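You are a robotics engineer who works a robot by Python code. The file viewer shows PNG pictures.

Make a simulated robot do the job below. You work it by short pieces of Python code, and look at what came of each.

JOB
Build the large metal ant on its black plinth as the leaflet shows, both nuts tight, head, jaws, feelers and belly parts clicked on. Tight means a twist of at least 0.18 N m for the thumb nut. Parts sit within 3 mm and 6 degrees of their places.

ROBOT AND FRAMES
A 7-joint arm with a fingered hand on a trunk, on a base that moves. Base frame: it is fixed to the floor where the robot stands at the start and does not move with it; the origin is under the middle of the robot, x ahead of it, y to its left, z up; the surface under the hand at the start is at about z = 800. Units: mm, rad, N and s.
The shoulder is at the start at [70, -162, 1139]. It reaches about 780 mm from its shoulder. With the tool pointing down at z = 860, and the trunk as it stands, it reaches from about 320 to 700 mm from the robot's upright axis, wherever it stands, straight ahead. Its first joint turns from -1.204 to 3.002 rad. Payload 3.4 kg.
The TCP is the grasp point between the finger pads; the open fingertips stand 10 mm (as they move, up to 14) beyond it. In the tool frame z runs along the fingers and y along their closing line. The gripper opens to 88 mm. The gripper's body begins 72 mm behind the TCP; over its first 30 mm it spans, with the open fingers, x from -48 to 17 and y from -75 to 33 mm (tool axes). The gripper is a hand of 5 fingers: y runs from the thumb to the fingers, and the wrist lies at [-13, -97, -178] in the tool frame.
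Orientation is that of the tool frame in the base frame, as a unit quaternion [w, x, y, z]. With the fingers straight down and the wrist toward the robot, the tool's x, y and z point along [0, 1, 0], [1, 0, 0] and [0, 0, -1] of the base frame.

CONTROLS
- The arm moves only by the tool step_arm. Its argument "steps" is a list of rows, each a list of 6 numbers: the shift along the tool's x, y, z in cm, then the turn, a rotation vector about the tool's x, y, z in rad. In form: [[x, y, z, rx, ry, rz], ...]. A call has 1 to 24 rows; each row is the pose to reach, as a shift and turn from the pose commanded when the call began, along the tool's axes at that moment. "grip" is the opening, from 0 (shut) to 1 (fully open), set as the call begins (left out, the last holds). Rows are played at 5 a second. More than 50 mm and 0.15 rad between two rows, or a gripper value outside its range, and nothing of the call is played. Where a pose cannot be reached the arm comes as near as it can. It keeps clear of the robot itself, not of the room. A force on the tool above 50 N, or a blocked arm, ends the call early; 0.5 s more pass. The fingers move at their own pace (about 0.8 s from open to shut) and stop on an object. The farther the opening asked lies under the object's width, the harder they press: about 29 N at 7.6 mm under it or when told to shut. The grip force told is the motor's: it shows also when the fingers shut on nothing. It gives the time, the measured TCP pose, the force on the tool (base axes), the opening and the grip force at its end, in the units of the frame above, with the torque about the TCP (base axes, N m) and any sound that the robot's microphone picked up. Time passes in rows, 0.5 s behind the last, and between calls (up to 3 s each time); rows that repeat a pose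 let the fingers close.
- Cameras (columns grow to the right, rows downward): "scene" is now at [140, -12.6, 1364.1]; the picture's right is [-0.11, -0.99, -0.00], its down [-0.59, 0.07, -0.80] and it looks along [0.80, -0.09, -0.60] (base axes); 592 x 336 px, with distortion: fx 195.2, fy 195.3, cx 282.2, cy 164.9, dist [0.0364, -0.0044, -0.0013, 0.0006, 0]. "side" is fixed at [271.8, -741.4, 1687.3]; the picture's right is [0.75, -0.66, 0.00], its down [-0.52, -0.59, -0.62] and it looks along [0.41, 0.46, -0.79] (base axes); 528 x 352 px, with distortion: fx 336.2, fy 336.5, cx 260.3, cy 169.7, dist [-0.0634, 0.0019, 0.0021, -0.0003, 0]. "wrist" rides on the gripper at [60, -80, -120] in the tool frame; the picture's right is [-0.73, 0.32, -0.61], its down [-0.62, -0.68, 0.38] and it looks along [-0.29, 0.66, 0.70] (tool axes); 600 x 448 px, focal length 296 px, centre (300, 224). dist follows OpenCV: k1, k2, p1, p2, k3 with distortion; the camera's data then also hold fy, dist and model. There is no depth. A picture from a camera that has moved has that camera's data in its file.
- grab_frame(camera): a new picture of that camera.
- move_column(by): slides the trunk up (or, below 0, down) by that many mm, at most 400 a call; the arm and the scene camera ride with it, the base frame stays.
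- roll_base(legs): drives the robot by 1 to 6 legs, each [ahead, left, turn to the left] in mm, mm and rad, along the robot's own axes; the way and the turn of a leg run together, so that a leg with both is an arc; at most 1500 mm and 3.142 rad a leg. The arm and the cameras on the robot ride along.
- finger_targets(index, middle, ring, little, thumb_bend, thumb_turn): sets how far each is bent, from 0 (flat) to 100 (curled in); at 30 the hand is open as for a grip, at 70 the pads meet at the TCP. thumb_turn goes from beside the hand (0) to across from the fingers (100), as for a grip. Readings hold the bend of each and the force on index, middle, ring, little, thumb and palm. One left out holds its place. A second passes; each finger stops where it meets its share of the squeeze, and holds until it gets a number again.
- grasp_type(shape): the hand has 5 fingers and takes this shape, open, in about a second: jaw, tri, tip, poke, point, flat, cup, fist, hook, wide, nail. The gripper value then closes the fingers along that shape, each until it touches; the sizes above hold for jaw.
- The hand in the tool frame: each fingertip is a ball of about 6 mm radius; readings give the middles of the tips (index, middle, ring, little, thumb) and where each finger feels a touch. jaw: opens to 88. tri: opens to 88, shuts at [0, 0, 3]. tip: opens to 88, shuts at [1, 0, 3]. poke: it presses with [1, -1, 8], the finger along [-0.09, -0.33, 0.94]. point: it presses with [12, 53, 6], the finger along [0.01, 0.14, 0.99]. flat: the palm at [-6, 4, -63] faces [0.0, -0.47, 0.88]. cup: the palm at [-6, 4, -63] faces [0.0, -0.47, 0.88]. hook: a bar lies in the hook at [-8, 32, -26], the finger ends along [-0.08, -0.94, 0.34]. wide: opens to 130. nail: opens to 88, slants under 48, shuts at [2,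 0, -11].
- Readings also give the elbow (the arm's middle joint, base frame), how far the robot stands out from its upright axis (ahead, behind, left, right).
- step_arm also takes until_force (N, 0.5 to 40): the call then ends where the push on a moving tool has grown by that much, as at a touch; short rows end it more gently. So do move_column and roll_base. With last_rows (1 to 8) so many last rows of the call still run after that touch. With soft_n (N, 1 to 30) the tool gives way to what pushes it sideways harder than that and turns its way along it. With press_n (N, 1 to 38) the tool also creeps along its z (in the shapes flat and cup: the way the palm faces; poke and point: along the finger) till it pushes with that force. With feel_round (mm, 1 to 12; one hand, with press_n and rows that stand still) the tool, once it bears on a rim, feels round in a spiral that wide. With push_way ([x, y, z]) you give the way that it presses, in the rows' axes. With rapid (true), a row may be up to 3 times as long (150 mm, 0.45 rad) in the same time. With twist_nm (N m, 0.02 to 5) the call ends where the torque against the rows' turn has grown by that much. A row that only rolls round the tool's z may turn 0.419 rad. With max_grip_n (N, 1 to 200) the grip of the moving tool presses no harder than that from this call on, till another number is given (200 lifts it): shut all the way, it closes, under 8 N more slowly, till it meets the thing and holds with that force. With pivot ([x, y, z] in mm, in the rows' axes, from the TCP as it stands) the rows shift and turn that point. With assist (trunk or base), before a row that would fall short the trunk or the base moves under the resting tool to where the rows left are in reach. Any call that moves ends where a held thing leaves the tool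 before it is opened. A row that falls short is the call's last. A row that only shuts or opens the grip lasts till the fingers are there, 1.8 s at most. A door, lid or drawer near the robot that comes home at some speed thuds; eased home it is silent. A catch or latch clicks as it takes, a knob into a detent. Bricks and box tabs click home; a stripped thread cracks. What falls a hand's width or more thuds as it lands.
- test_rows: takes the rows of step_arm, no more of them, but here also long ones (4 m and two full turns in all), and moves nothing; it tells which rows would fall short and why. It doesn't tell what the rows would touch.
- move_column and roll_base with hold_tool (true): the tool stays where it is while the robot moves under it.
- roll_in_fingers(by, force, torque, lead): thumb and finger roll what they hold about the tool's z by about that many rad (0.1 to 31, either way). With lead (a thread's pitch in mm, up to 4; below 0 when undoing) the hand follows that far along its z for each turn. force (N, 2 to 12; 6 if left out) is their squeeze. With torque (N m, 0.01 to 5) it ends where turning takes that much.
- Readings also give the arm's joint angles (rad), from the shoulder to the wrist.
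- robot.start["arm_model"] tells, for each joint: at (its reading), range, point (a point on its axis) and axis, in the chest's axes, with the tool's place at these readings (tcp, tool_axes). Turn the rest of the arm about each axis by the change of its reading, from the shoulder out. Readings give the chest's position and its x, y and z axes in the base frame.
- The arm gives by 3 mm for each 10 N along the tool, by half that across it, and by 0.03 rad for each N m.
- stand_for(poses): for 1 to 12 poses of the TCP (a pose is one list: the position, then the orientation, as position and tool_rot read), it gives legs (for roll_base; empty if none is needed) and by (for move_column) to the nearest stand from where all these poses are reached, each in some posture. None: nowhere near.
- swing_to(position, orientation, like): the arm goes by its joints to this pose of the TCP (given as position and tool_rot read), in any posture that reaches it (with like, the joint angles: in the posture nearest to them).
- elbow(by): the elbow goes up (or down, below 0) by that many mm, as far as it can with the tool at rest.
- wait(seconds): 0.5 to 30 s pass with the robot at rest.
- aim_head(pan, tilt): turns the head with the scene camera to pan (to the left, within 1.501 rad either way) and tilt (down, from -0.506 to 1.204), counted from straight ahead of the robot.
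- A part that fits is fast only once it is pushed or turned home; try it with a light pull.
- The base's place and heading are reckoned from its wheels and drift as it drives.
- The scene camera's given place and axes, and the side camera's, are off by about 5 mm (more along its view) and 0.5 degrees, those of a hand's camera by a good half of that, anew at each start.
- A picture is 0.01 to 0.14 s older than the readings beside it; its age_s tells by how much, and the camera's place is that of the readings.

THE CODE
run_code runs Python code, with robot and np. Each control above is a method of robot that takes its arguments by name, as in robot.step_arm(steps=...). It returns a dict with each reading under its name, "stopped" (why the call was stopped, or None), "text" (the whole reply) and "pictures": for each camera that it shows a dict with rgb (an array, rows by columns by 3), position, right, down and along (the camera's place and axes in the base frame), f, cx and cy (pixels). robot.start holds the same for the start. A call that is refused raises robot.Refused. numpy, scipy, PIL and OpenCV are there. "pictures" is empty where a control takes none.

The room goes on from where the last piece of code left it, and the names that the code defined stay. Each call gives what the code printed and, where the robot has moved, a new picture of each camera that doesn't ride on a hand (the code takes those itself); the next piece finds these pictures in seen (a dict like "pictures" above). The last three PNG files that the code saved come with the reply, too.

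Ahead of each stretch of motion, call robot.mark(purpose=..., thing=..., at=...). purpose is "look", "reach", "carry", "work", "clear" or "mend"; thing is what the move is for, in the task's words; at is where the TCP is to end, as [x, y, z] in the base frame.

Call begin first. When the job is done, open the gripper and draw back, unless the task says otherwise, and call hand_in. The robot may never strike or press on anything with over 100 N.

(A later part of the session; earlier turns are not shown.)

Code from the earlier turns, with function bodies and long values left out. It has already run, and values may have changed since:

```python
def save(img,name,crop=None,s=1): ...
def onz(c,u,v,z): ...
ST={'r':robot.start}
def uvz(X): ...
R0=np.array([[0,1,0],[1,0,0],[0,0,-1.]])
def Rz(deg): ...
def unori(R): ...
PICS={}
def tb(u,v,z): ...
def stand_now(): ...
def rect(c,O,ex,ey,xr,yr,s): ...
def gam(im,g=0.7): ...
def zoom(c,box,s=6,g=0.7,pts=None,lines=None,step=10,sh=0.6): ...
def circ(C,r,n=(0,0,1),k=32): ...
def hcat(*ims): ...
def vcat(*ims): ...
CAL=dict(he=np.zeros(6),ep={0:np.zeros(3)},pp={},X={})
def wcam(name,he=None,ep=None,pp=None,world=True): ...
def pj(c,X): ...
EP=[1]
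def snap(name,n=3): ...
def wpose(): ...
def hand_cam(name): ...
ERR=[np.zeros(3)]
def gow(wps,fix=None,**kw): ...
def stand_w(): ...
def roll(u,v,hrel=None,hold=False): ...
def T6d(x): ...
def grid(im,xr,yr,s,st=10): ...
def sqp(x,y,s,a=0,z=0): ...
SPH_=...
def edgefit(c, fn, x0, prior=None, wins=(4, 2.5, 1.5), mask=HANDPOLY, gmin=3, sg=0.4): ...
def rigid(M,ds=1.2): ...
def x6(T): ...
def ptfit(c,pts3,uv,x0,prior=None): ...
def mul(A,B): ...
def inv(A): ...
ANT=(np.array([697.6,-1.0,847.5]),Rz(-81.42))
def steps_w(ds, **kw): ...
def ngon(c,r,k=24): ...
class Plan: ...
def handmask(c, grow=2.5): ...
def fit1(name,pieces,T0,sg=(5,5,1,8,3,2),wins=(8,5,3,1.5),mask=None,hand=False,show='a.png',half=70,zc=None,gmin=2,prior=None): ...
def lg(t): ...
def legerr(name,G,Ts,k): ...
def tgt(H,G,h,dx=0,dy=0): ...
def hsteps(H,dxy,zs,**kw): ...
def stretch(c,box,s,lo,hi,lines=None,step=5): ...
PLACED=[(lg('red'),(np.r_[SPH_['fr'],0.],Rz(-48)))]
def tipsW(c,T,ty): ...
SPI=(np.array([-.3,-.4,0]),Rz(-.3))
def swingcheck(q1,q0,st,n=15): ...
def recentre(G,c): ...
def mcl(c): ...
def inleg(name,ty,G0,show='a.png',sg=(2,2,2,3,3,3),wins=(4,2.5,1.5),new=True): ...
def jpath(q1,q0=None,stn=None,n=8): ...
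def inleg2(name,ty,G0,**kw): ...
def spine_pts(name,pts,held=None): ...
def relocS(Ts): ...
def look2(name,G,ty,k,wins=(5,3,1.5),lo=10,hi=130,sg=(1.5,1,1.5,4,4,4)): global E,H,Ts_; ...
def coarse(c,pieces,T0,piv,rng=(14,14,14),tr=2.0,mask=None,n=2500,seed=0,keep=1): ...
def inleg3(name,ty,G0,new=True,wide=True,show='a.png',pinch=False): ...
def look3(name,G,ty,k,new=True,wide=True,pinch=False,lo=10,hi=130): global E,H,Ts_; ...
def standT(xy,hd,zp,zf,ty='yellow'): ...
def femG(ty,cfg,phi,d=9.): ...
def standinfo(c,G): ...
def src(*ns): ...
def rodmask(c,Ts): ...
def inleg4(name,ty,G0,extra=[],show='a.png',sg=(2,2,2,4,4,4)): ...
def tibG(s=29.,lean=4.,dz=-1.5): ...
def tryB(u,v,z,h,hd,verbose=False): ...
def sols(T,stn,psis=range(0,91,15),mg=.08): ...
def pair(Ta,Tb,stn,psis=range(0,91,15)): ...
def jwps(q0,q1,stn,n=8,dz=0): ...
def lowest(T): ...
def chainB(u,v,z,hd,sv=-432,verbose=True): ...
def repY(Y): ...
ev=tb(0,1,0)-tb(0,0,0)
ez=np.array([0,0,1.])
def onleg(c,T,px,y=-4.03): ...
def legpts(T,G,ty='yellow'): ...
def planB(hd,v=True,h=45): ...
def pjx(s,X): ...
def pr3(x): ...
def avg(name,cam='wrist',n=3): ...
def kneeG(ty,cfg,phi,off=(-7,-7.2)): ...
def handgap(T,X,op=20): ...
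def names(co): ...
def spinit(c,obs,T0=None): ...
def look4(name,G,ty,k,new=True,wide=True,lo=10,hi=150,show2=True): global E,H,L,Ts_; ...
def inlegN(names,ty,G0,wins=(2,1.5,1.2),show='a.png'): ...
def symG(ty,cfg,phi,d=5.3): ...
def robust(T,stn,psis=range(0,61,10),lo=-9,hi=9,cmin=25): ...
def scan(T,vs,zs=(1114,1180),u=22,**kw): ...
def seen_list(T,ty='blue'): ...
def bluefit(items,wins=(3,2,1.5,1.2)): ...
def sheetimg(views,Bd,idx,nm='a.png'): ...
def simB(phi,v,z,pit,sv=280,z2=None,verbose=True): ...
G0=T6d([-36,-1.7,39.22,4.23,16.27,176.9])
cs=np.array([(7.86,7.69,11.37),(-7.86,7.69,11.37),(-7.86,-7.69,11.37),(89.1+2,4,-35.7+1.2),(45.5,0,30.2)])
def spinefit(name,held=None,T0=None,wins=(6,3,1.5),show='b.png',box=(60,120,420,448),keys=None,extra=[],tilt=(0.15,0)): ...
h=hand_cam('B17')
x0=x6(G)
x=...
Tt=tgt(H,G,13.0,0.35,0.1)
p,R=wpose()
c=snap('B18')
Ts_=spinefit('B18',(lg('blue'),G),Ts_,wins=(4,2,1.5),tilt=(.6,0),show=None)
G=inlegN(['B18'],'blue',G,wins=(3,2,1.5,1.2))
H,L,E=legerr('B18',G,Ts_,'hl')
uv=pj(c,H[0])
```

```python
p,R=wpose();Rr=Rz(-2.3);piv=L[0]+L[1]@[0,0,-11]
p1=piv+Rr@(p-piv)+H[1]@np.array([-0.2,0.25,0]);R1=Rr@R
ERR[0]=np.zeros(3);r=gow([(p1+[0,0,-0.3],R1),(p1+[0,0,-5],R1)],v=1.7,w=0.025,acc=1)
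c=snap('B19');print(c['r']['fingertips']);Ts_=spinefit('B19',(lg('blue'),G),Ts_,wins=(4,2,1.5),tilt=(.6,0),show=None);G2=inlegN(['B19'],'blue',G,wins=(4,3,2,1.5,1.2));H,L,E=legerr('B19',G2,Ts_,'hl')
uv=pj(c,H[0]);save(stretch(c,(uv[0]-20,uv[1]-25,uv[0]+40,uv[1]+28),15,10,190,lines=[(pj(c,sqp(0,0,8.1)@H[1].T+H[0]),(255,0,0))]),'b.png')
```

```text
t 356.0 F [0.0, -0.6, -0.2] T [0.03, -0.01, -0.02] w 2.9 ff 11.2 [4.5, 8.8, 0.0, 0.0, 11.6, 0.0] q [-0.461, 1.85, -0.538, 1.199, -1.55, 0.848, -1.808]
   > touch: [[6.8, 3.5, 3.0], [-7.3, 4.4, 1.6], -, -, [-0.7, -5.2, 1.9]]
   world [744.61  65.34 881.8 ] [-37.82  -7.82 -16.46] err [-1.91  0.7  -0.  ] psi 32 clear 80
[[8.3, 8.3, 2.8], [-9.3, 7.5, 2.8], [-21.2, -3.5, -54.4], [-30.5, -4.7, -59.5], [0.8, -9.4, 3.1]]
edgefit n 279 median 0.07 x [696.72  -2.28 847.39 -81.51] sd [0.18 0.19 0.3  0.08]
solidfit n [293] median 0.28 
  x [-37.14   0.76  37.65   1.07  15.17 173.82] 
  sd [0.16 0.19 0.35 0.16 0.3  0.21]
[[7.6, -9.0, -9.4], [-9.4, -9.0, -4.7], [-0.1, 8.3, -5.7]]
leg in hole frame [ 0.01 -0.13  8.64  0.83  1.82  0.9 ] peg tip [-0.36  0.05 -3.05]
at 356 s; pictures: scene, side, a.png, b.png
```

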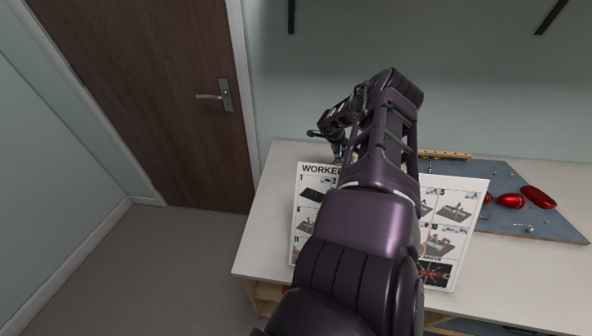

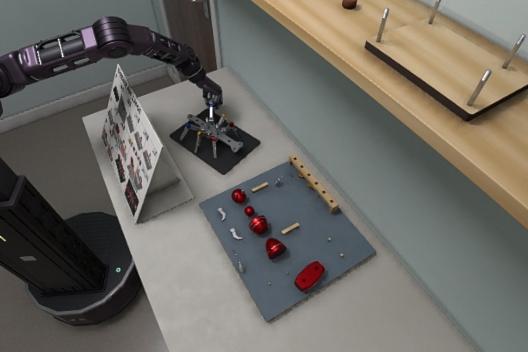

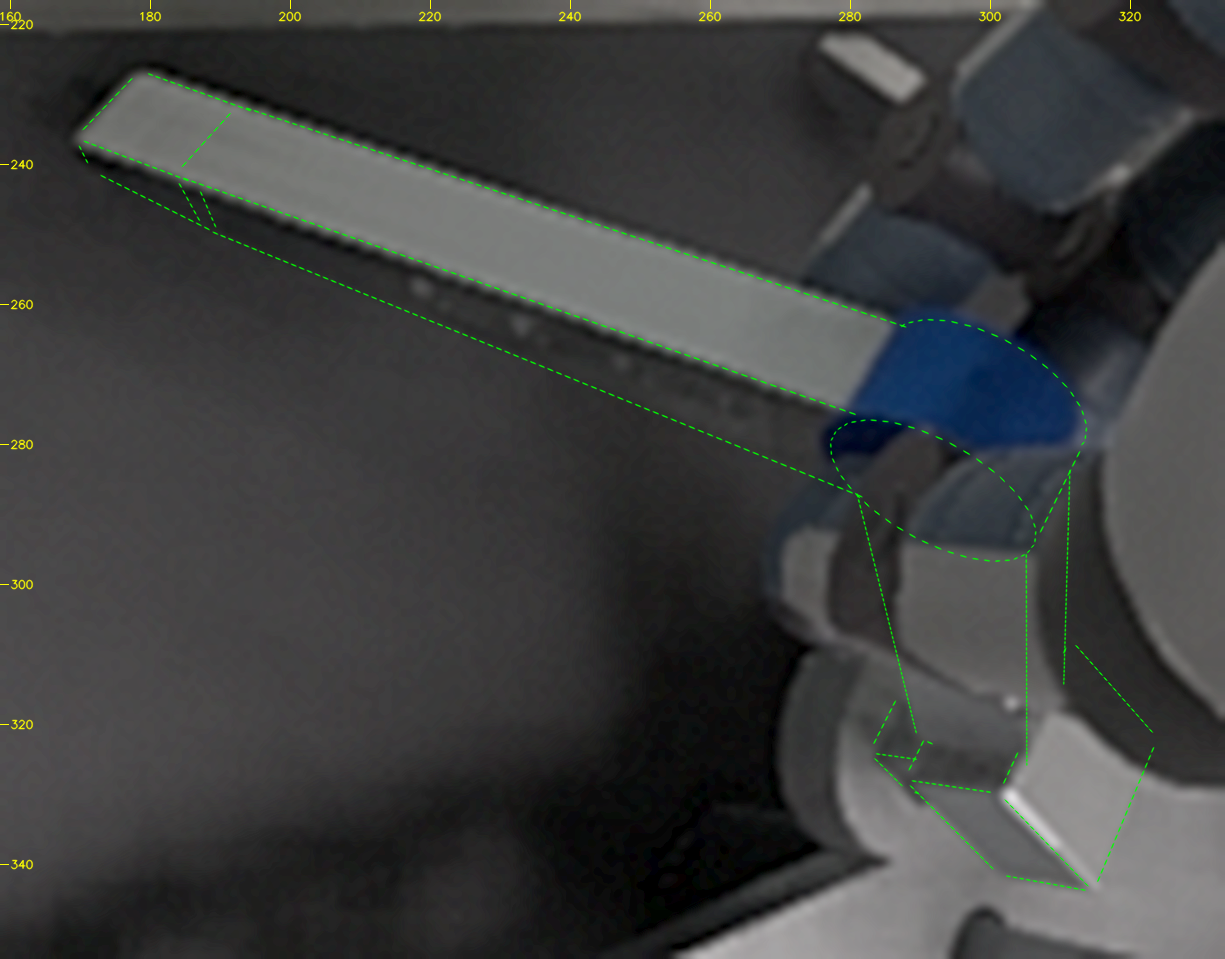

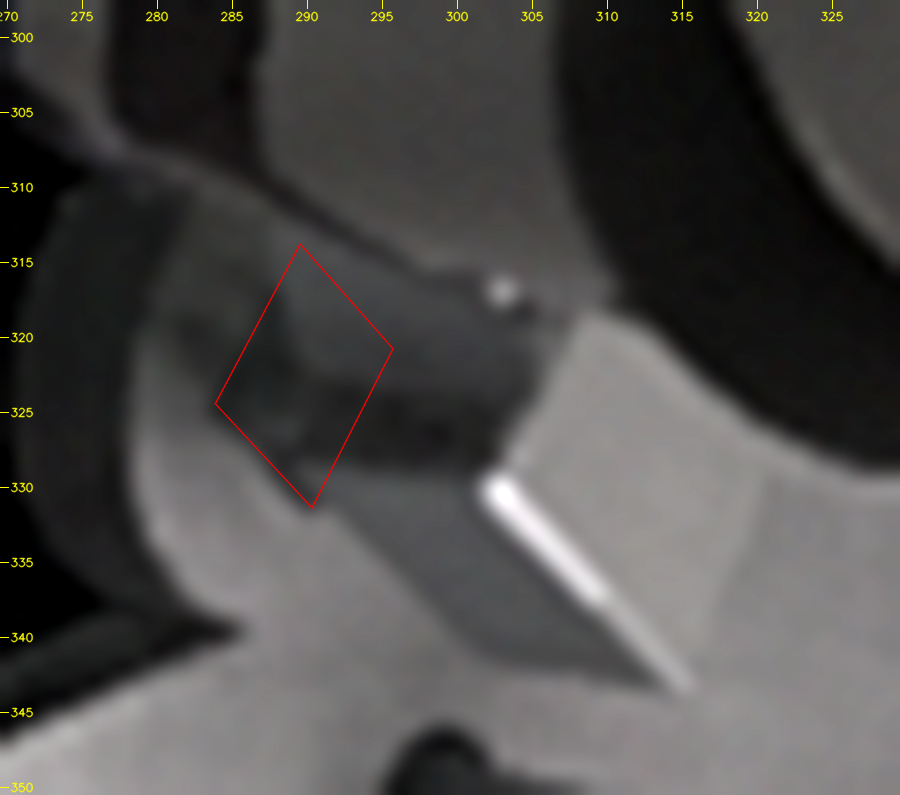

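```python
G=G2;ERR[0]=np.zeros(3);Ta=tgt(H,G,6.5,0.1,0);Tb=tgt(H,G,-0.6,0.1,0)
r=gow([Ta,Tb],v=2.4,w=0.025,acc=1,until_force=6)
c=snap('B20');print(c['r']['fingertips']);Ts_=spinefit('B20',(lg('blue'),G),Ts_,wins=(4,2,1.5),tilt=(.6,0),show=None);G2=inlegN(['B20'],'blue',G,wins=(4,3,2,1.5,1.2));H,L,E=legerr('B20',G2,Ts_,'hl')
```

```text
t 357.5 F [-1.6, -0.1, 0.3] T [-0.04, 0.03, -0.02] w 2.5 ff 11.3 [4.8, 9.5, 0.1, 0.0, 11.8, 0.0] q [-0.466, 1.841, -0.55, 1.213, -1.576, 0.815, -1.747]
   > touch: [[5.7, 3.8, 3.4], [-7.1, 3.6, 1.8], -, -, [0.3, -6.1, 3.0]]
   world [745.42  65.16 872.6 ] [-38.75  -7.11 -14.74] err [ 1.21  0.37 -1.44] psi 31 clear 75
[[7.1, 7.4, 3.6], [-7.7, 7.7, 3.1], [-21.2, -3.5, -54.4], [-30.5, -4.7, -59.5], [0.0, -10.3, 2.8]]
edgefit n 302 median 0.07 x [698.16  -0.98 846.29 -81.53] sd [0.16 0.19 0.29 0.05]
solidfit n [255] median 0.26 
  x [-37.69   0.99  36.09   0.33  12.91 173.17] 
  sd [0.17 0.2  0.37 0.15 0.27 0.22]
[[5.4, -8.7, -9.5], [-8.9, -9.5, -5.8], [-1.4, 8.6, -5.0]]
leg in hole frame [-0.91 -0.46  0.76  0.68  2.26 -0.25] peg tip [ -1.37  -0.52 -10.93]
at 358 s; pictures: scene, side, a.png
```

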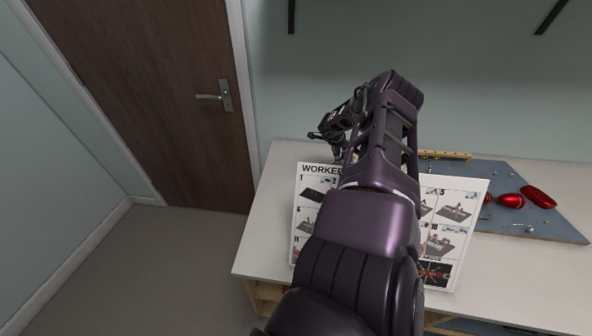

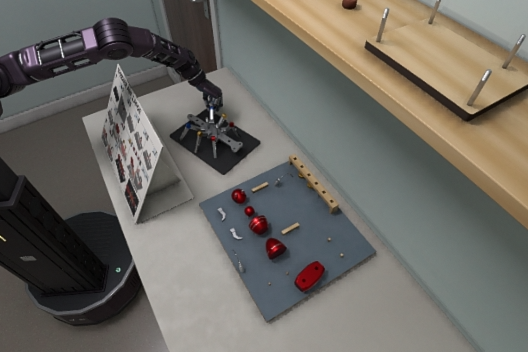

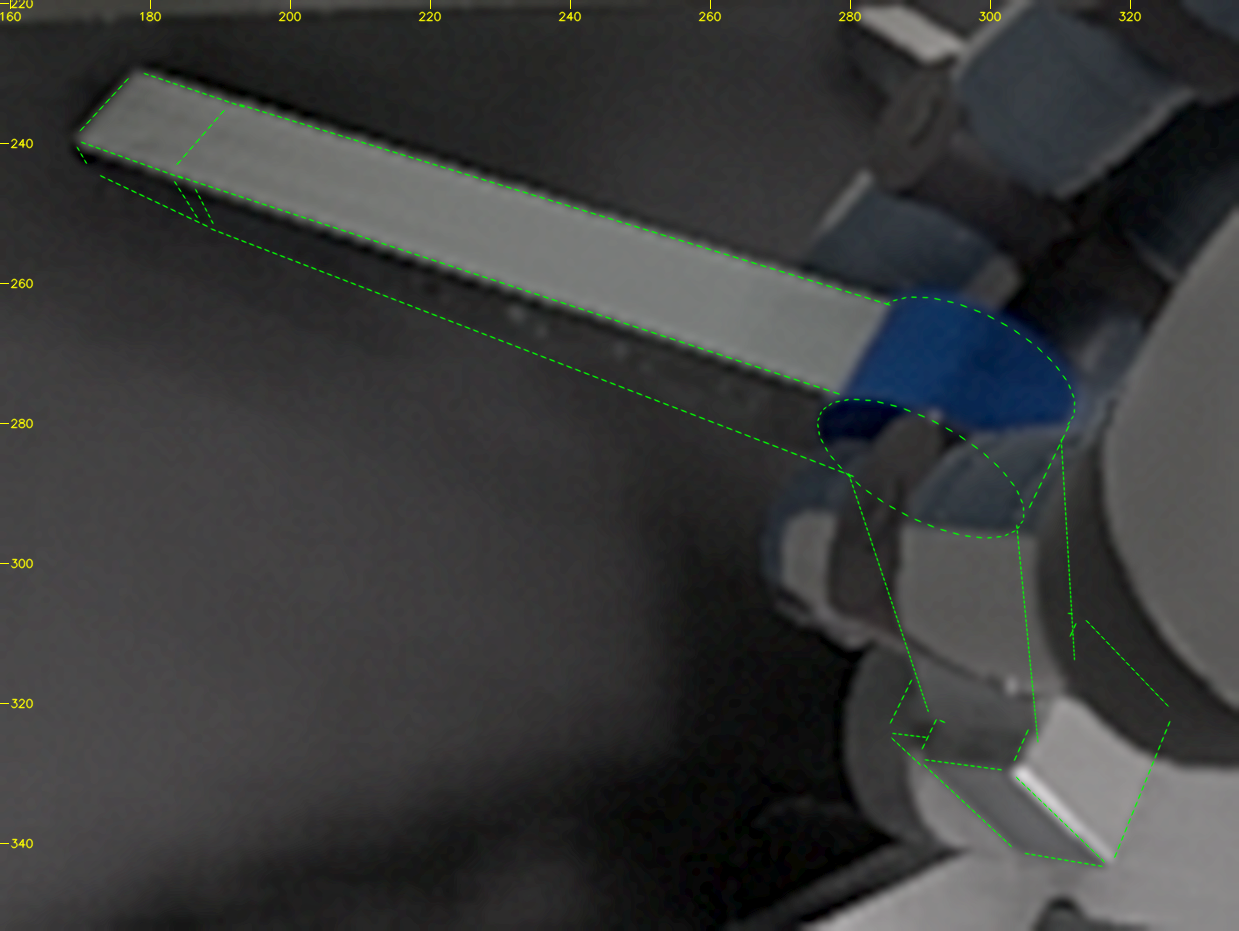

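```python
p,R=wpose();robot.mark(purpose='clear',thing='second blue-knee leg',at=[float(a) for a in p+[0,0,70]])
up_=-R[:,2]*0.3+np.array([0,0,0.7]);d=np.array([0,0,-0.3])
r=steps_w([d,d,up_*10,up_*28,up_*52,up_*72],grip=0.38)
PLACED.append((lg('blue'),(np.r_[SPH_['hl'],0.],Rz(132))))
c=snap('B21');Ts_=spinefit('B21',None,Ts_,wins=(4,2,1.5),tilt=(.6,0),show=None)
Lf=fit1('B21',lg('blue'),mul(Ts_,PLACED[-1][1]),sg=(1,1,2,2,3,3),wins=(3,2,1.5),mask=handmask(c)+rodmask(c,Ts_))
print(x6(mul(inv(mul(Ts_,PLACED[-1][1])),Lf)))
save(zoom(c,(100,200,360,448),4,step=50),'b.png')
```

```text
t 360.7 F [0.3, -0.2, -0.2] T [-0.03, 0.01, -0.01] w 32.6 ff 0.0 [0.1, 0.0, 0.1, 0.1, 0.1, 0.1] q [-0.281, 1.998, -0.716, 1.267, -1.417, 0.859, -1.861]
   moved [ 3.01  3.28 72.2 ] world [748.43  68.44 944.8 ] [-38.75  -7.11 -14.74] clear 121
edgefit n 282 median 0.15 x [696.53  -1.55 848.38 -81.46] sd [0.25 0.25 0.58 0.11]
solidfit n [488] median 0.22 
  x [713.29  31.46 847.96  49.49   0.2   -0.26] 
  sd [0.18 0.44 0.73 0.16 0.32 0.16]
[-0.22  0.39 -0.73 -1.05  0.59 -0.71]
at 361 s; pictures: scene, side, a.png, b.png
```

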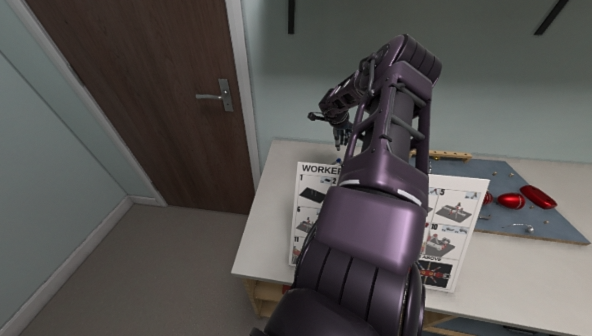

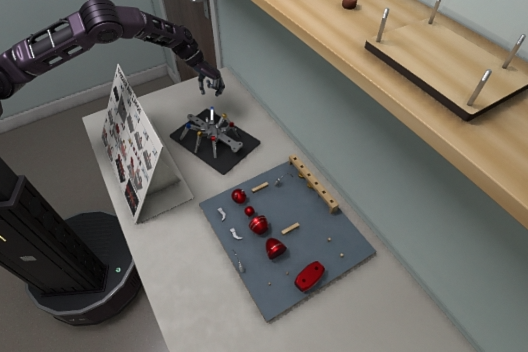

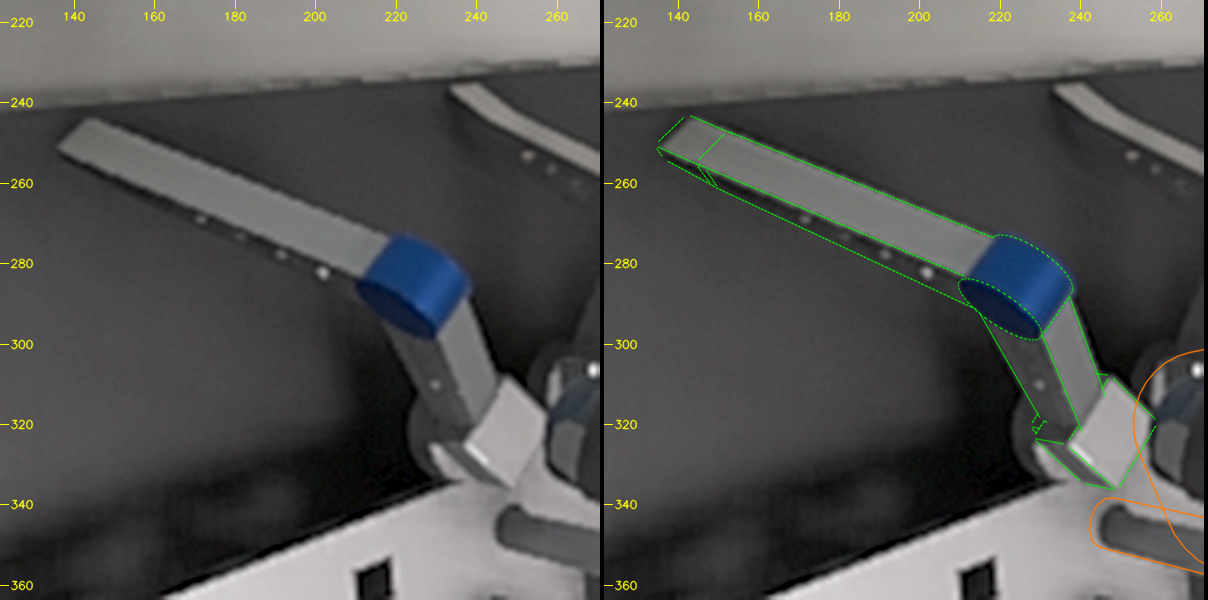

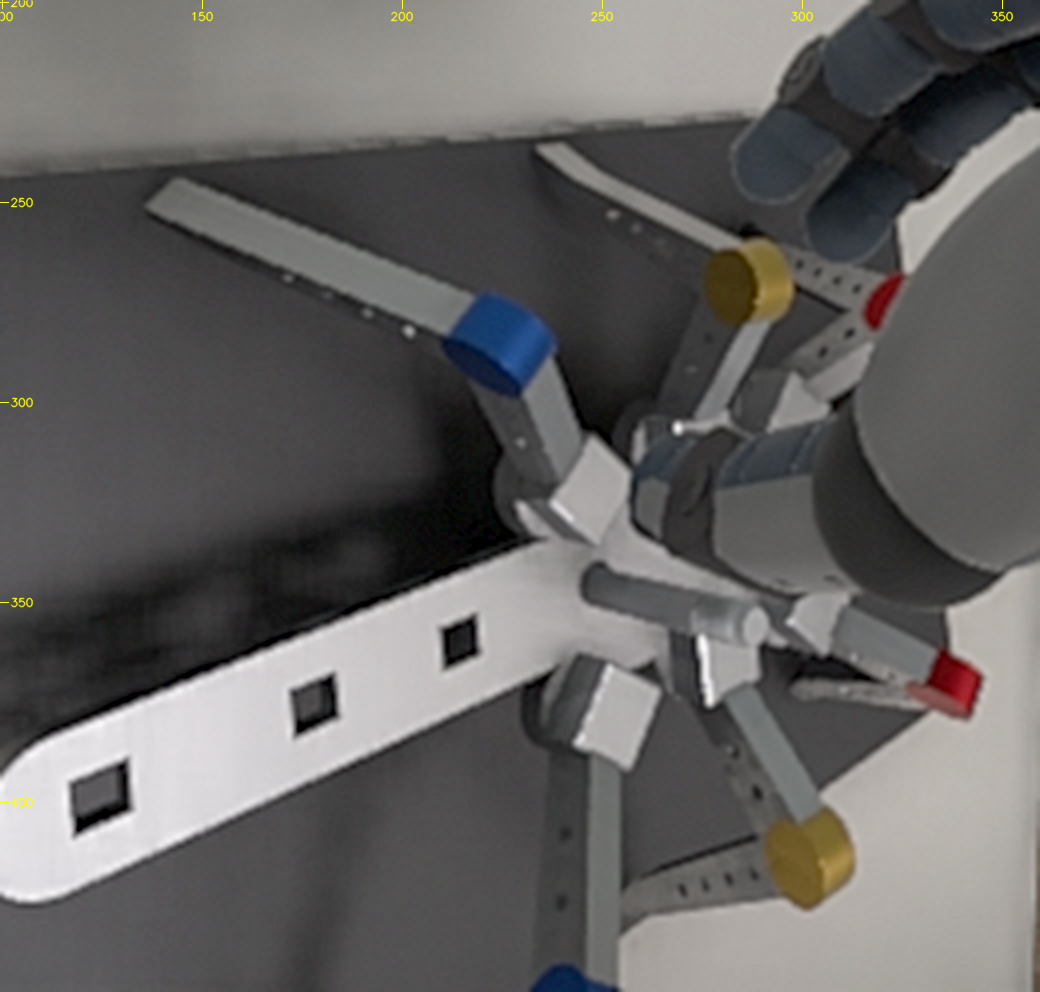

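```python
open('lib38.py','w').write('''
# notes: favg(cam,n), pjx(fixedcam,X), jwps(q0,q1,stn,n,dz), lowest(T), handgap(T,X,op), sols(T,stn,psis), scan(T,vs,zs,lo,hi), spinit(c,{hole:px}), spinefit(name,held,T0,wins,tilt), inlegN, sheetimg, ev, eu, ez
''')
print([k for k in PICS if k.startswith('L')],[k for k in PICS])
c=PICS['L1'];print(c['rgb'].shape)
save(zoom(c,(0,0,600,448),2,step=50),'a.png')
ims=[zoom(wcam('B11'),(45,265,215,375),4,step=20),zoom(wcam('B1'),(225,120,320,220),4.4,step=20)]
ims2=[zoom(wcam('Y33'),(40,260,200,380),3.6,step=20),zoom(wcam('Y26'),(330,280,470,400),3.6,step=20)]
save(vcat(hcat(*ims),hcat(*ims2)),'b.png')
```

```text
['L1'] ['S0', 'W0', 'D0', 'S1', 'L1', 'D1', 'T1', 'D2', 'T2', 'T3', 'T4', 'T5', 'G1', 'G1b', 'P1', 'P2', 'P3', 'P4', 'P5', 'T6', 'G2a', 'G2b', 'P6', 'P7', 'P8', 'P9', 'T7', 'T8', 'G3', 'G3b', 'G3c', 'G3d', 'G3e', 'G4', 'G4b', 'G4c', 'G4d', 'G5', 'G5b', 'G5c', 'G5d', 'G5e', 'G5f', 'G5g', 'G5h', 'G5i', 'P10', 'P11', 'P12', 'D3', 'S3', 'P13', 'D4', 'S4', 'R1', 'R2', 'R3', 'R4', 'R5', 'R6', 'R7', 'R8', 'R9', 'R10', 'R11', 'R12', 'R13', 'R14', 'R15', 'R16', 'R17', 'R18', 'R19', 'R20', 'R21', 'R22', 'R23', 'R24', 'R25', 'Y1', 'Y2', 'Y3', 'Y4', 'Y5', 'Y5b', 'Y6', 'Y7', 'Y8', 'Y9', 'Y10', 'Y11', 'Y12', 'Y13', 'Y14', 'Y15', 'Y16', 'Y17', 'Y18', 'Y19', 'Y20', 'Y21', 'Y22', 'Y23', 'Y24', 'Y25', 'Y26', 'Y27', 'Y28', 'Y29', 'Y30', 'Y31', 'Y32', 'Y33', 'Y34', 'Y35', 'Y36', 'Y37', 'Y38', 'Y39', 'Y40', 'Y41', 'Y42', 'Y43', 'Y44', 'B1', 'B2', 'B3', 'B4', 'B5', 'B6', 'B7', 'B8', 'B9', 'B10', 'B11', 'B12', 'B13', 'B14', 'B15', 'B16', 'B17', 'B18', 'B19', 'B20', 'B21']
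(448, 600, 3)
at 361 s; pictures: a.png, b.png
```

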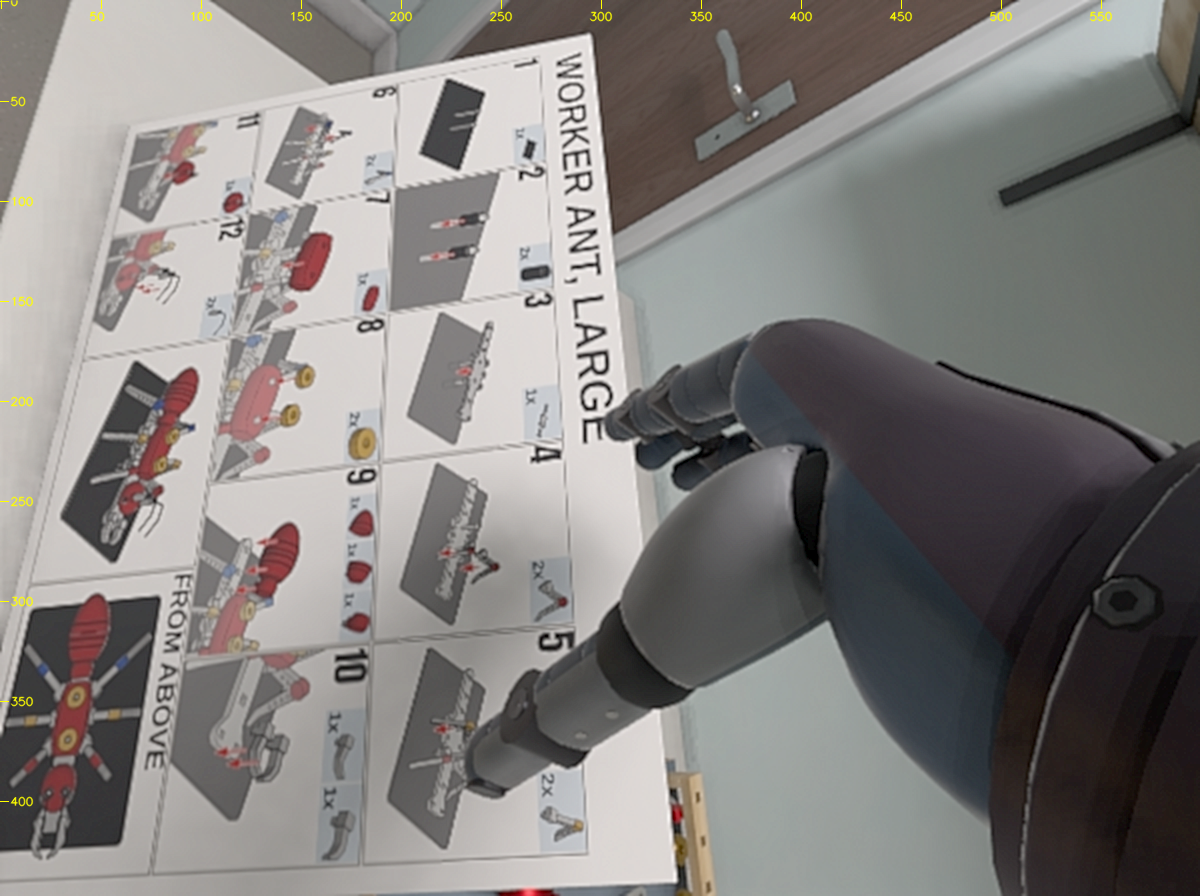

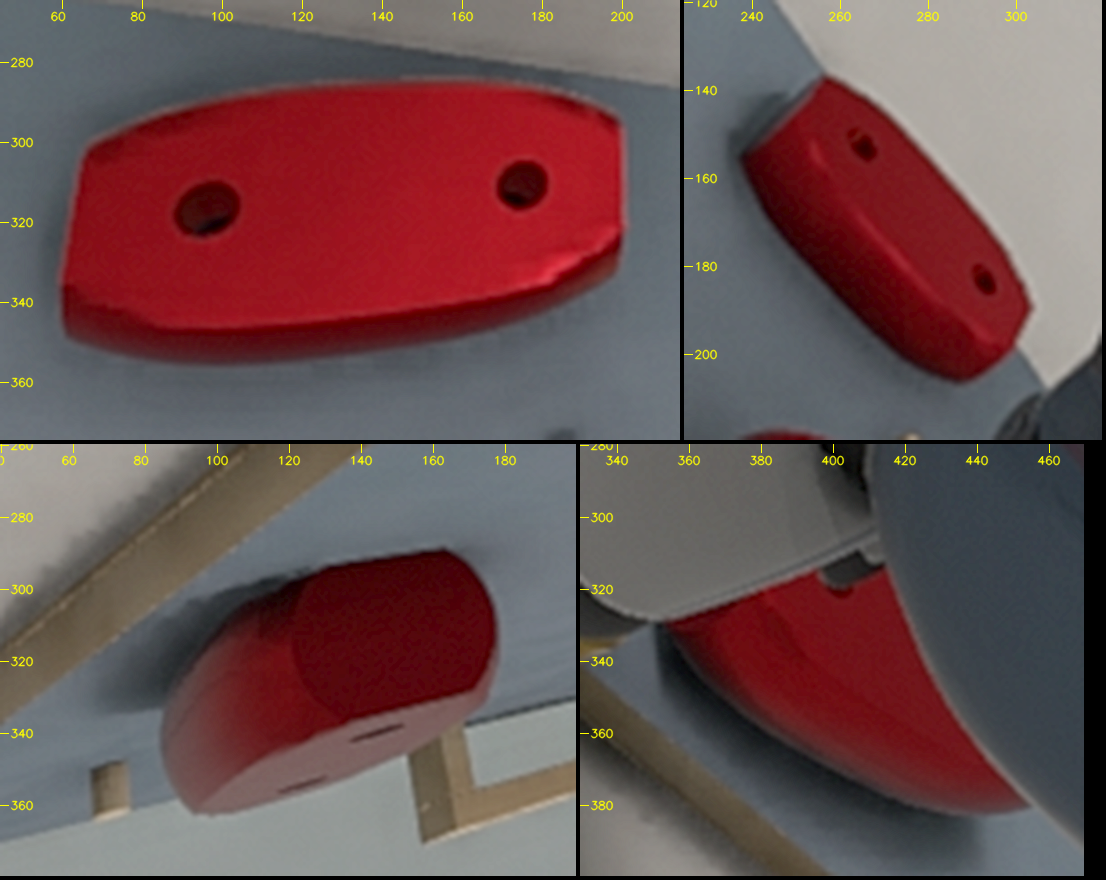

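```python
c=wcam('B11')
for z in (832,835,838,841):
    a=onz(c,96.5,316.5,z);b=onz(c,175,310.7,z);print(z,np.linalg.norm(a-b),uvz(a),uvz(b))
for n,(pa,pb) in dict(B1=((265.5,152.5),(293,183)),Y33=((124,354),(144,340))).items():
    cc=wcam(n)
    for z in (835,838): a=onz(cc,*pa,z);b=onz(cc,*pb,z);print(n,z,np.linalg.norm(a-b),uvz(a),uvz(b))
zt=837.5;a=onz(c,96.5,316.5,zt);b=onz(c,175,310.7,zt);ex=(a-b)/np.linalg.norm(a-b);ey=np.cross(ez,ex);O=(a+b)/2
im=rect(c,O,ex,ey,(-55,55),(-30,30),9);im=grid(np.ascontiguousarray(gam(im,.7)),(-55,55),(-30,30),9)
c3=wcam('Y33');a3=onz(c3,124,354,zt);b3=onz(c3,144,340,zt);O3=b3-ex*18;O3[2]=814.3
im2=rect(c3,O3,ey,-ez,(-30,30),(-35,10),12);im2=grid(np.ascontiguousarray(gam(im2,.55)),(-30,30),(-35,10),12,5)
save(vcat(im,im2),'a.png');print(np.degrees(np.arctan2(ex[1],ex[0])),uvz(O))
```

```text
832 49.687517267749385 [ 703.46 -461.14  832.  ] [ 654.73 -470.87  832.  ]
835 49.081815291844755 [ 703.05 -460.53  835.  ] [ 654.92 -470.13  835.  ]
838 48.47611331594024 [ 702.65 -459.91  838.  ] [ 655.11 -469.4   838.  ]
841 47.870411340035595 [ 702.24 -459.3   841.  ] [ 655.3  -468.67  841.  ]
B1 835 49.176026979187256 [ 702.74 -466.69  835.  ] [ 654.65 -476.96  835.  ]
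B1 838 48.48259147040866 [ 702.71 -462.7   838.  ] [ 655.29 -472.82  838.  ]
Y33 835 58.94267637973131 [ 766.42 -413.97  835.  ] [ 708.8  -426.38  835.  ]
Y33 838 53.81049036076087 [ 740.21 -426.95  838.  ] [ 687.61 -438.29  838.  ]
0.5834115658376351 [ 678.9  -464.77  837.5 ]
at 361 s; pictures: a.png
```

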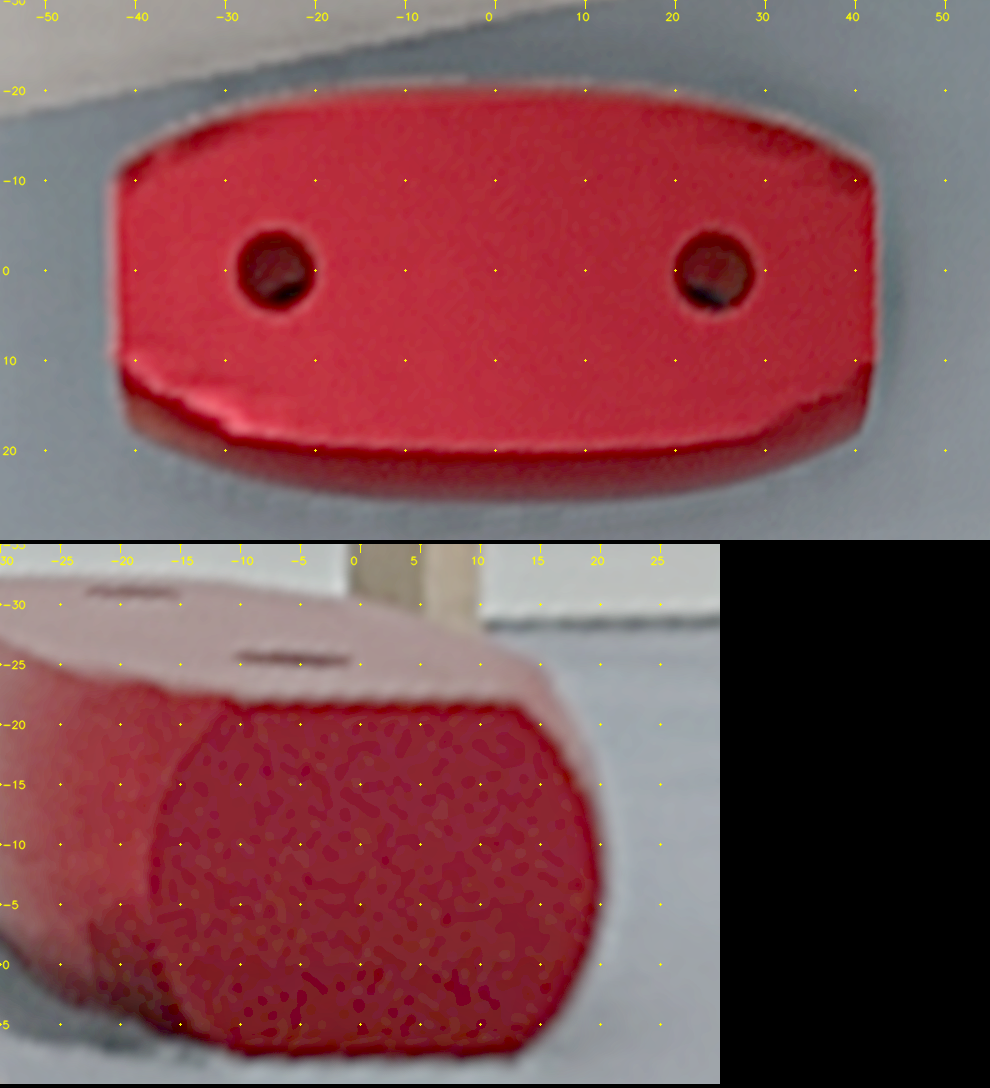

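```python
def thorax(L_=41.5,wt=19.8,we=11.3,wm=23.3,wme=17.5,Ht=26.2,rh=4.7):
    xs=np.linspace(-1,1,13);f=lambda a,b:b+(a-b)*(1-np.abs(xs)**3.0)
    top=np.r_[np.c_[xs*L_,-f(wt,we)],np.c_[xs[::-1]*L_,f(wt,we)]];mid=np.r_[np.c_[xs*L_,-f(wm,wme)],np.c_[xs[::-1]*L_,f(wm,wme)]]
    return top,mid
zt=840.5;c=wcam('B11');a=onz(c,96.5,316.5,zt);b=onz(c,175,310.7,zt);ex=(a-b)/np.linalg.norm(a-b);TH=(np.r_[((a+b)/2)[:2],814.3],Rz(np.degrees(np.arctan2(ex[1],ex[0]))));print(x6(TH),uvz(TH[0]))
GTH=(np.array([0,2.,13+3-1.]),R0.copy())   # tool pose in the thorax frame
Tg=mul(TH,GTH);Tt=mul(mul(mul(ANT,SPI),(np.array([0,0,50.]),np.eye(3))),GTH);Tf=(Tt[0]-[0,0,38.6],Tt[1]);print(unori(Tg[1]),uvz(Tt[0]),unori(Tt[1]))
q0=np.array(ST['r']['joint angles'])
for v in (-330,-420,-500):
    print('--',v);P=Plan(q0,stand_now()).stand(v).go([(Tg[0]+[0,0,50],Tg[1])]).go([Tg])
    rel_=Tt[0]+[0,0,35]-tb(22,240,0)+tb(22,v,0)
    P.go([(Tg[0]+[0,0,60],Tg[1]),(rel_,Tt[1])]).stand(240).go([Tt,Tf])
```

```text
[ 580.82 -582.05  814.3     0.58    0.      0.  ] [ 678.79 -464.09  814.3 ]
[ 0.58 -0.    0.  ] [687.07 129.34 912.5 ] [-81.72  -0.     0.  ]
-- -330
stand    ok clr 121 mg 0.55 |q6| 0.86 [-0.28  2.   -0.72  1.27 -1.42  0.86 -1.86] psi 29 clr 307 [ 739. -406.  949.] [-39.  -7. -15.]
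go       ok clr 307 mg 0.21 |q6| 0.11 [ 0.76  2.05 -1.82  1.61 -2.65  0.11 -1.38] psi 32 clr 352 [ 678. -462.  879.] [ 1. -0. -0.]
go       ok clr 352 mg 0.10 |q6| 0.11 [ 1.08  1.96 -2.09  1.52 -2.76  0.15 -1.36] psi 36 clr 352 [ 678. -462.  829.] [ 1. -0. -0.]
go       ok clr 293 mg 0.10 |q6| 0.13 [ 0.44  1.93 -1.1   1.54 -1.77  1.31 -0.92] psi 50 clr 293 [ 687. -441.  947.] [-82.  -0.   0.]
stand    ok clr  95 mg 0.10 |q6| 1.31 [ 0.44  1.93 -1.1   1.54 -1.77  1.31 -0.92] psi 50 clr 98 [687. 129. 947.] [-82.  -0.   0.]
go       ok clr  59 mg 0.10 |q6| 1.20 [ 0.4   1.78 -1.19  1.45 -1.84  1.2  -0.83] psi 46 clr 59 [687. 129. 874.] [-82.   0.  -0.]
-- -420
stand    ok clr 120 mg 0.55 |q6| 0.86 [-0.28  2.   -0.72  1.27 -1.42  0.86 -1.86] psi 29 clr 384 [ 739. -496.  949.] [-39.  -7. -15.]
go       ok clr 355 mg 0.17 |q6| 0.31 [ 0.38  1.97 -1.41  1.74 -2.69  0.31 -1.17] psi 32 clr 360 [ 678. -462.  879.] [ 1. -0. -0.]
go       ok clr 361 mg 0.10 |q6| 0.31 [ 0.68  1.83 -1.68  1.64 -2.76  0.35 -1.19] psi 36 clr 368 [ 678. -462.  829.] [ 1. -0. -0.]
go       ok clr 353 mg 0.10 |q6| 0.35 [ 0.44  1.93 -1.1   1.54 -1.77  1.31 -0.92] psi 50 clr 373 [ 687. -531.  947.] [-82.  -0.   0.]
stand    ok clr  95 mg 0.10 |q6| 1.31 [ 0.44  1.93 -1.1   1.54 -1.77  1.31 -0.92] psi 50 clr 98 [687. 129. 947.] [-82.  -0.   0.]
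go       ok clr  59 mg 0.10 |q6| 1.20 [ 0.4   1.78 -1.19  1.45 -1.84  1.2  -0.83] psi 46 clr 59 [687. 129. 874.] [-82.   0.  -0.]
-- -500
stand    ok clr 120 mg 0.55 |q6| 0.86 [-0.28  2.   -0.72  1.27 -1.42  0.86 -1.86] psi 29 clr 452 [ 739. -576.  949.] [-39.  -7. -15.]
go       ok clr 360 mg 0.34 |q6| 0.46 [-0.01  1.92 -0.93  1.76 -2.52  0.46 -1.21] psi 35 clr 360 [ 678. -462.  879.] [ 1. -0. -0.]
go       ok clr 361 mg 0.23 |q6| 0.47 [-0.    1.76 -0.93  1.67 -2.63  0.5  -1.19] psi 39 clr 368 [ 678. -462.  829.] [ 1. -0. -0.]
go       ok clr 361 mg 0.24 |q6| 0.48 [-0.02  2.04 -0.94  1.54 -1.55  1.07 -0.9 ] psi 31 clr 447 [ 687. -611.  947.] [-82.  -0.   0.]
stand    ok clr 107 mg 0.35 |q6| 1.07 [-0.02  2.04 -0.94  1.54 -1.55  1.07 -0.9 ] psi 31 clr 111 [687. 129. 947.] [-82.  -0.   0.]
go       ok clr  71 mg 0.35 |q6| 1.04 [-0.11  1.85 -0.88  1.45 -1.69  1.05 -0.8 ] psi 33 clr 71 [687. 129. 874.] [-82.  -0.   0.]
at 361 s; pictures: none, as the robot has not moved
```

```python
roll0=roll
def roll(u,v,**kw):
    s0=stand_w();r=roll0(s0[0]+(u-s0[0])/1.0,s0[1]+(v-s0[1])/1.019,**kw);s1=stand_w()
    CAL['ep'][EP[0]][:2]+=ev[:2]*0.019*(s1[1]-s0[1]);print('   corrected stand',stand_w());return r
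robot.mark(purpose='reach',thing='thorax',at=[float(a) for a in Tg[0]])
r=roll(20,-500)
r=gow([(Tg[0]+[0,0,55],Tg[1])],v=35,w=0.13,grip=1.0)
c=snap('X1');print(c['r']['fingertips'])
top,mid=thorax();cl=lambda P_,z:np.c_[np.r_[P_,P_[:1]],np.full(len(P_)+1,z)]
def thlines(c,T,col=(0,255,0)): return [(pj(c,X@T[1].T+T[0]),col) for X in (cl(top,26.2),cl(ngon((24,0),4.7),26.2),cl(ngon((-24,0),4.7),26.2))]
save(zoom(c,(80,120,420,420),3.2,step=20,lines=thlines(c,TH)),'a.png')
```

```text
t 364.9 F [0.6, 0.4, -0.5] T [0.01, -0.01, 0.0] w 32.6 ff 0.0 [0.1, 0.0, 0.1, 0.0, 0.1, 0.1] q [-0.279, 2.002, -0.719, 1.272, -1.417, 0.855, -1.859]
stand uv [  -0.37 -470.96 1178.9 ] hrel 65.01639897840204 elbow [350.3, -627.6, 1276.8]
   world [ 622.82 -666.2   946.5 ] [ 735.68 -538.98  946.5 ] [-37.96  -7.   -14.79] stand [  10.76 -474.87   66.59 1178.9 ]
   corrected stand [  10.76 -489.21   66.59 1178.9 ]
t 367.6 F [0.1, -0.2, -0.2] T [0.0, 0.0, 0.0] w 80.8 ff 0.1 [0.1, 0.0, 0.0, 0.1, 0.0, 0.0] q [0.084, 1.946, -1.045, 1.751, -2.515, 0.417, -1.225]
   world [ 580.57 -579.63  885.3 ] [ 0.61  0.   -0.16] err [-0.22  0.43  1.  ] psi 34 clear 344
[[6.4, 46.8, 2.8], [-7.4, 50.7, 2.8], [-21.2, -5.4, -47.1], [-31.3, -6.9, -51.9], [1.2, -50.7, 1.0]]
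at 368 s; pictures: scene, side, a.png
```

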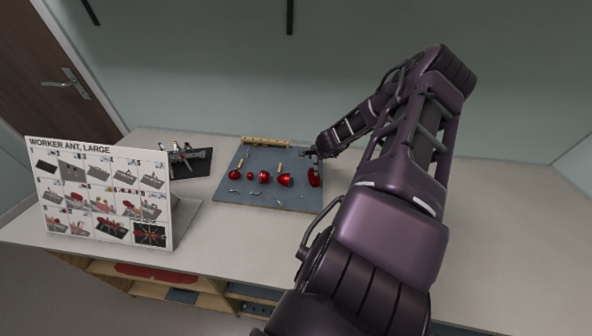

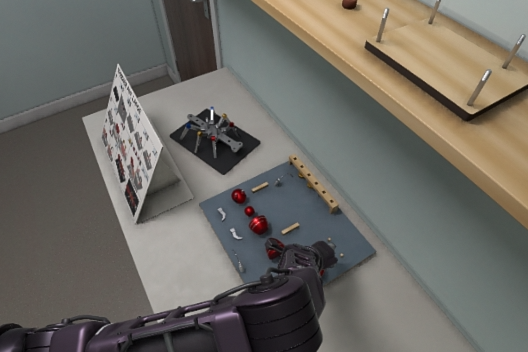

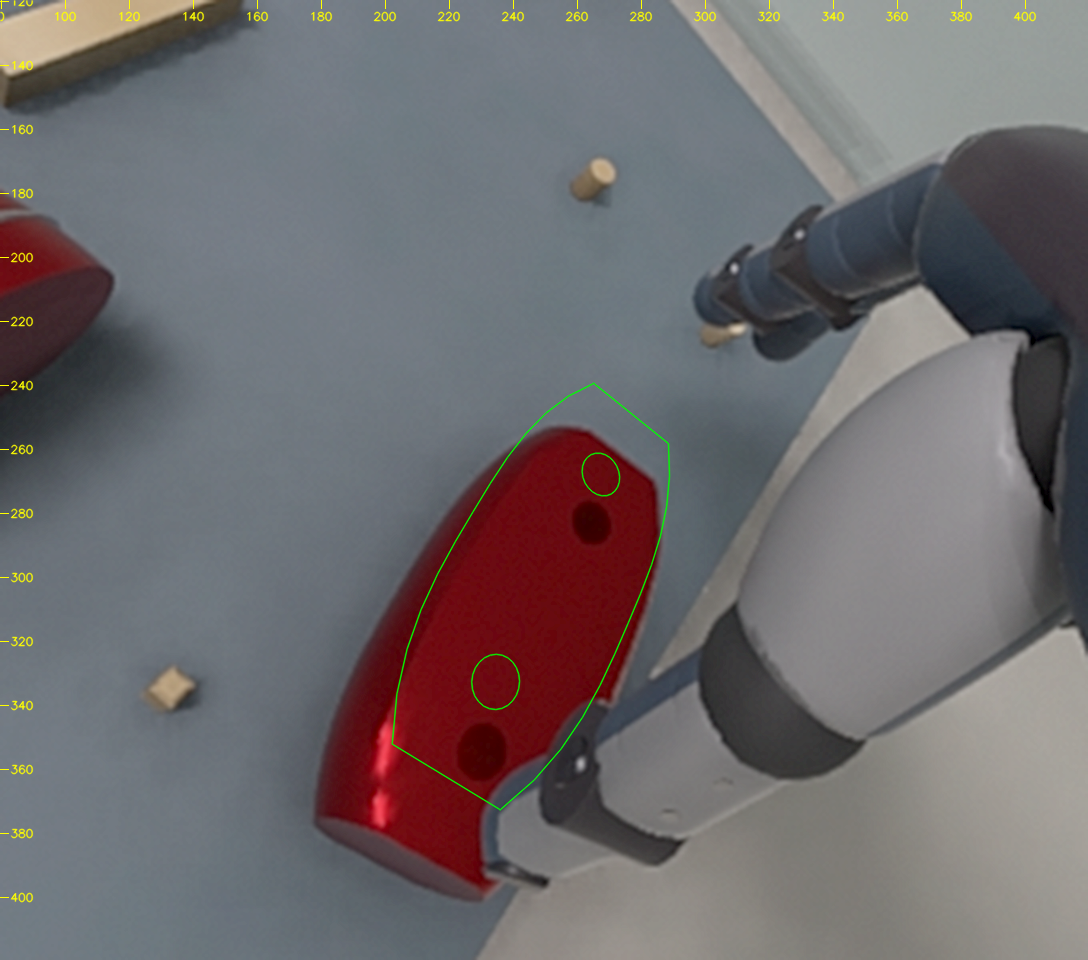

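```python
src('rigid','circ','mlines','spine_model')
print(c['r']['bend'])
```

```text
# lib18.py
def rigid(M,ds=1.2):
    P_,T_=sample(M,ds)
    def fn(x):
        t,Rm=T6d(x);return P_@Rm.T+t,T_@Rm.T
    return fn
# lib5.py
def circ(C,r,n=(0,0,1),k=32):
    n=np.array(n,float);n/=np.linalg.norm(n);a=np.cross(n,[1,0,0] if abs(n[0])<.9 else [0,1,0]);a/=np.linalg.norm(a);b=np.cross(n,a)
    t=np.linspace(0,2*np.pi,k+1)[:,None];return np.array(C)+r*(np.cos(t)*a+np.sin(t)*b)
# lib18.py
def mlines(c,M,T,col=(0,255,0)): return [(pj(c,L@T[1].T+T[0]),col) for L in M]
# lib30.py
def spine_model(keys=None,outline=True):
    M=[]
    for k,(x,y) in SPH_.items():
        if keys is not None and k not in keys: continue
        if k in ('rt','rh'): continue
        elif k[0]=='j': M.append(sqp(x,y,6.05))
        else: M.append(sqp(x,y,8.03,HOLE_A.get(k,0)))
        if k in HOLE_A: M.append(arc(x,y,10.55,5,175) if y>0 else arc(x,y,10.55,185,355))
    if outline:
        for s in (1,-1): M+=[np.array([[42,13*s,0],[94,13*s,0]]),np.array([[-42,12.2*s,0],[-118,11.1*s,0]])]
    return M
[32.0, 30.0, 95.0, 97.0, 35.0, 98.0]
at 368 s; pictures: none, as the robot has not moved
```

```python
THM=[circ((24,0,26.2),4.6),circ((-24,0,26.2),4.6),np.array([[41.5,-9,26.2],[41.5,9,26.2]]),np.array([[-41.5,-9,26.2],[-41.5,9,26.2]])]
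def thfit(c,px,T0,tiltsd=.5,mask=None,show='a.png'):
    x0=x6(T0)
    x=x0 if px is None else ptfit(c,[(24,0,26.2),(-24,0,26.2)],np.array(px,float),x0,lambda x:np.r_[(x[2]-x0[2])/2,(x[4:]-x0[4:])/.3])
    x=edgefit(c,rigid(THM,.6),x,lambda y:np.r_[(y[:4]-x[:4])/[3,3,2,3],(y[4:]-x0[4:])/tiltsd],wins=(2.5,1.5),mask=handmask(c) if mask is None else mask,gmin=1.5);T=T6d(x)
    uv=pj(c,T[0]+T[1]@[0,0,13])
    if show: save(zoom(c,(uv[0]-110,uv[1]-110,uv[0]+110,uv[1]+110),4.5,step=20,lines=thlines(c,T)),show)
    return T
TH=thfit(c,[(264.5,282.5),(230.3,354.5)],TH);print(uvz(TH[0]))
Tg=mul(TH,GTH);print(Tg[0]-wpose()[0],unori(Tg[1]))
```

```text
ptfit [ 569.3  -584.8   815.97    1.53   -0.05   -0.  ] rms 0.1594532920505322
edgefit n 110 median 0.09 x [ 568.35 -584.3   817.27    1.13    0.6     0.1 ] sd [0.65 0.54 0.97 0.36 0.79 0.89]
[ 666.95 -468.62  817.27]
[-12.1   -2.69 -53.03] [ 1.13 -0.6   0.1 ]
at 368 s; pictures: a.png
```

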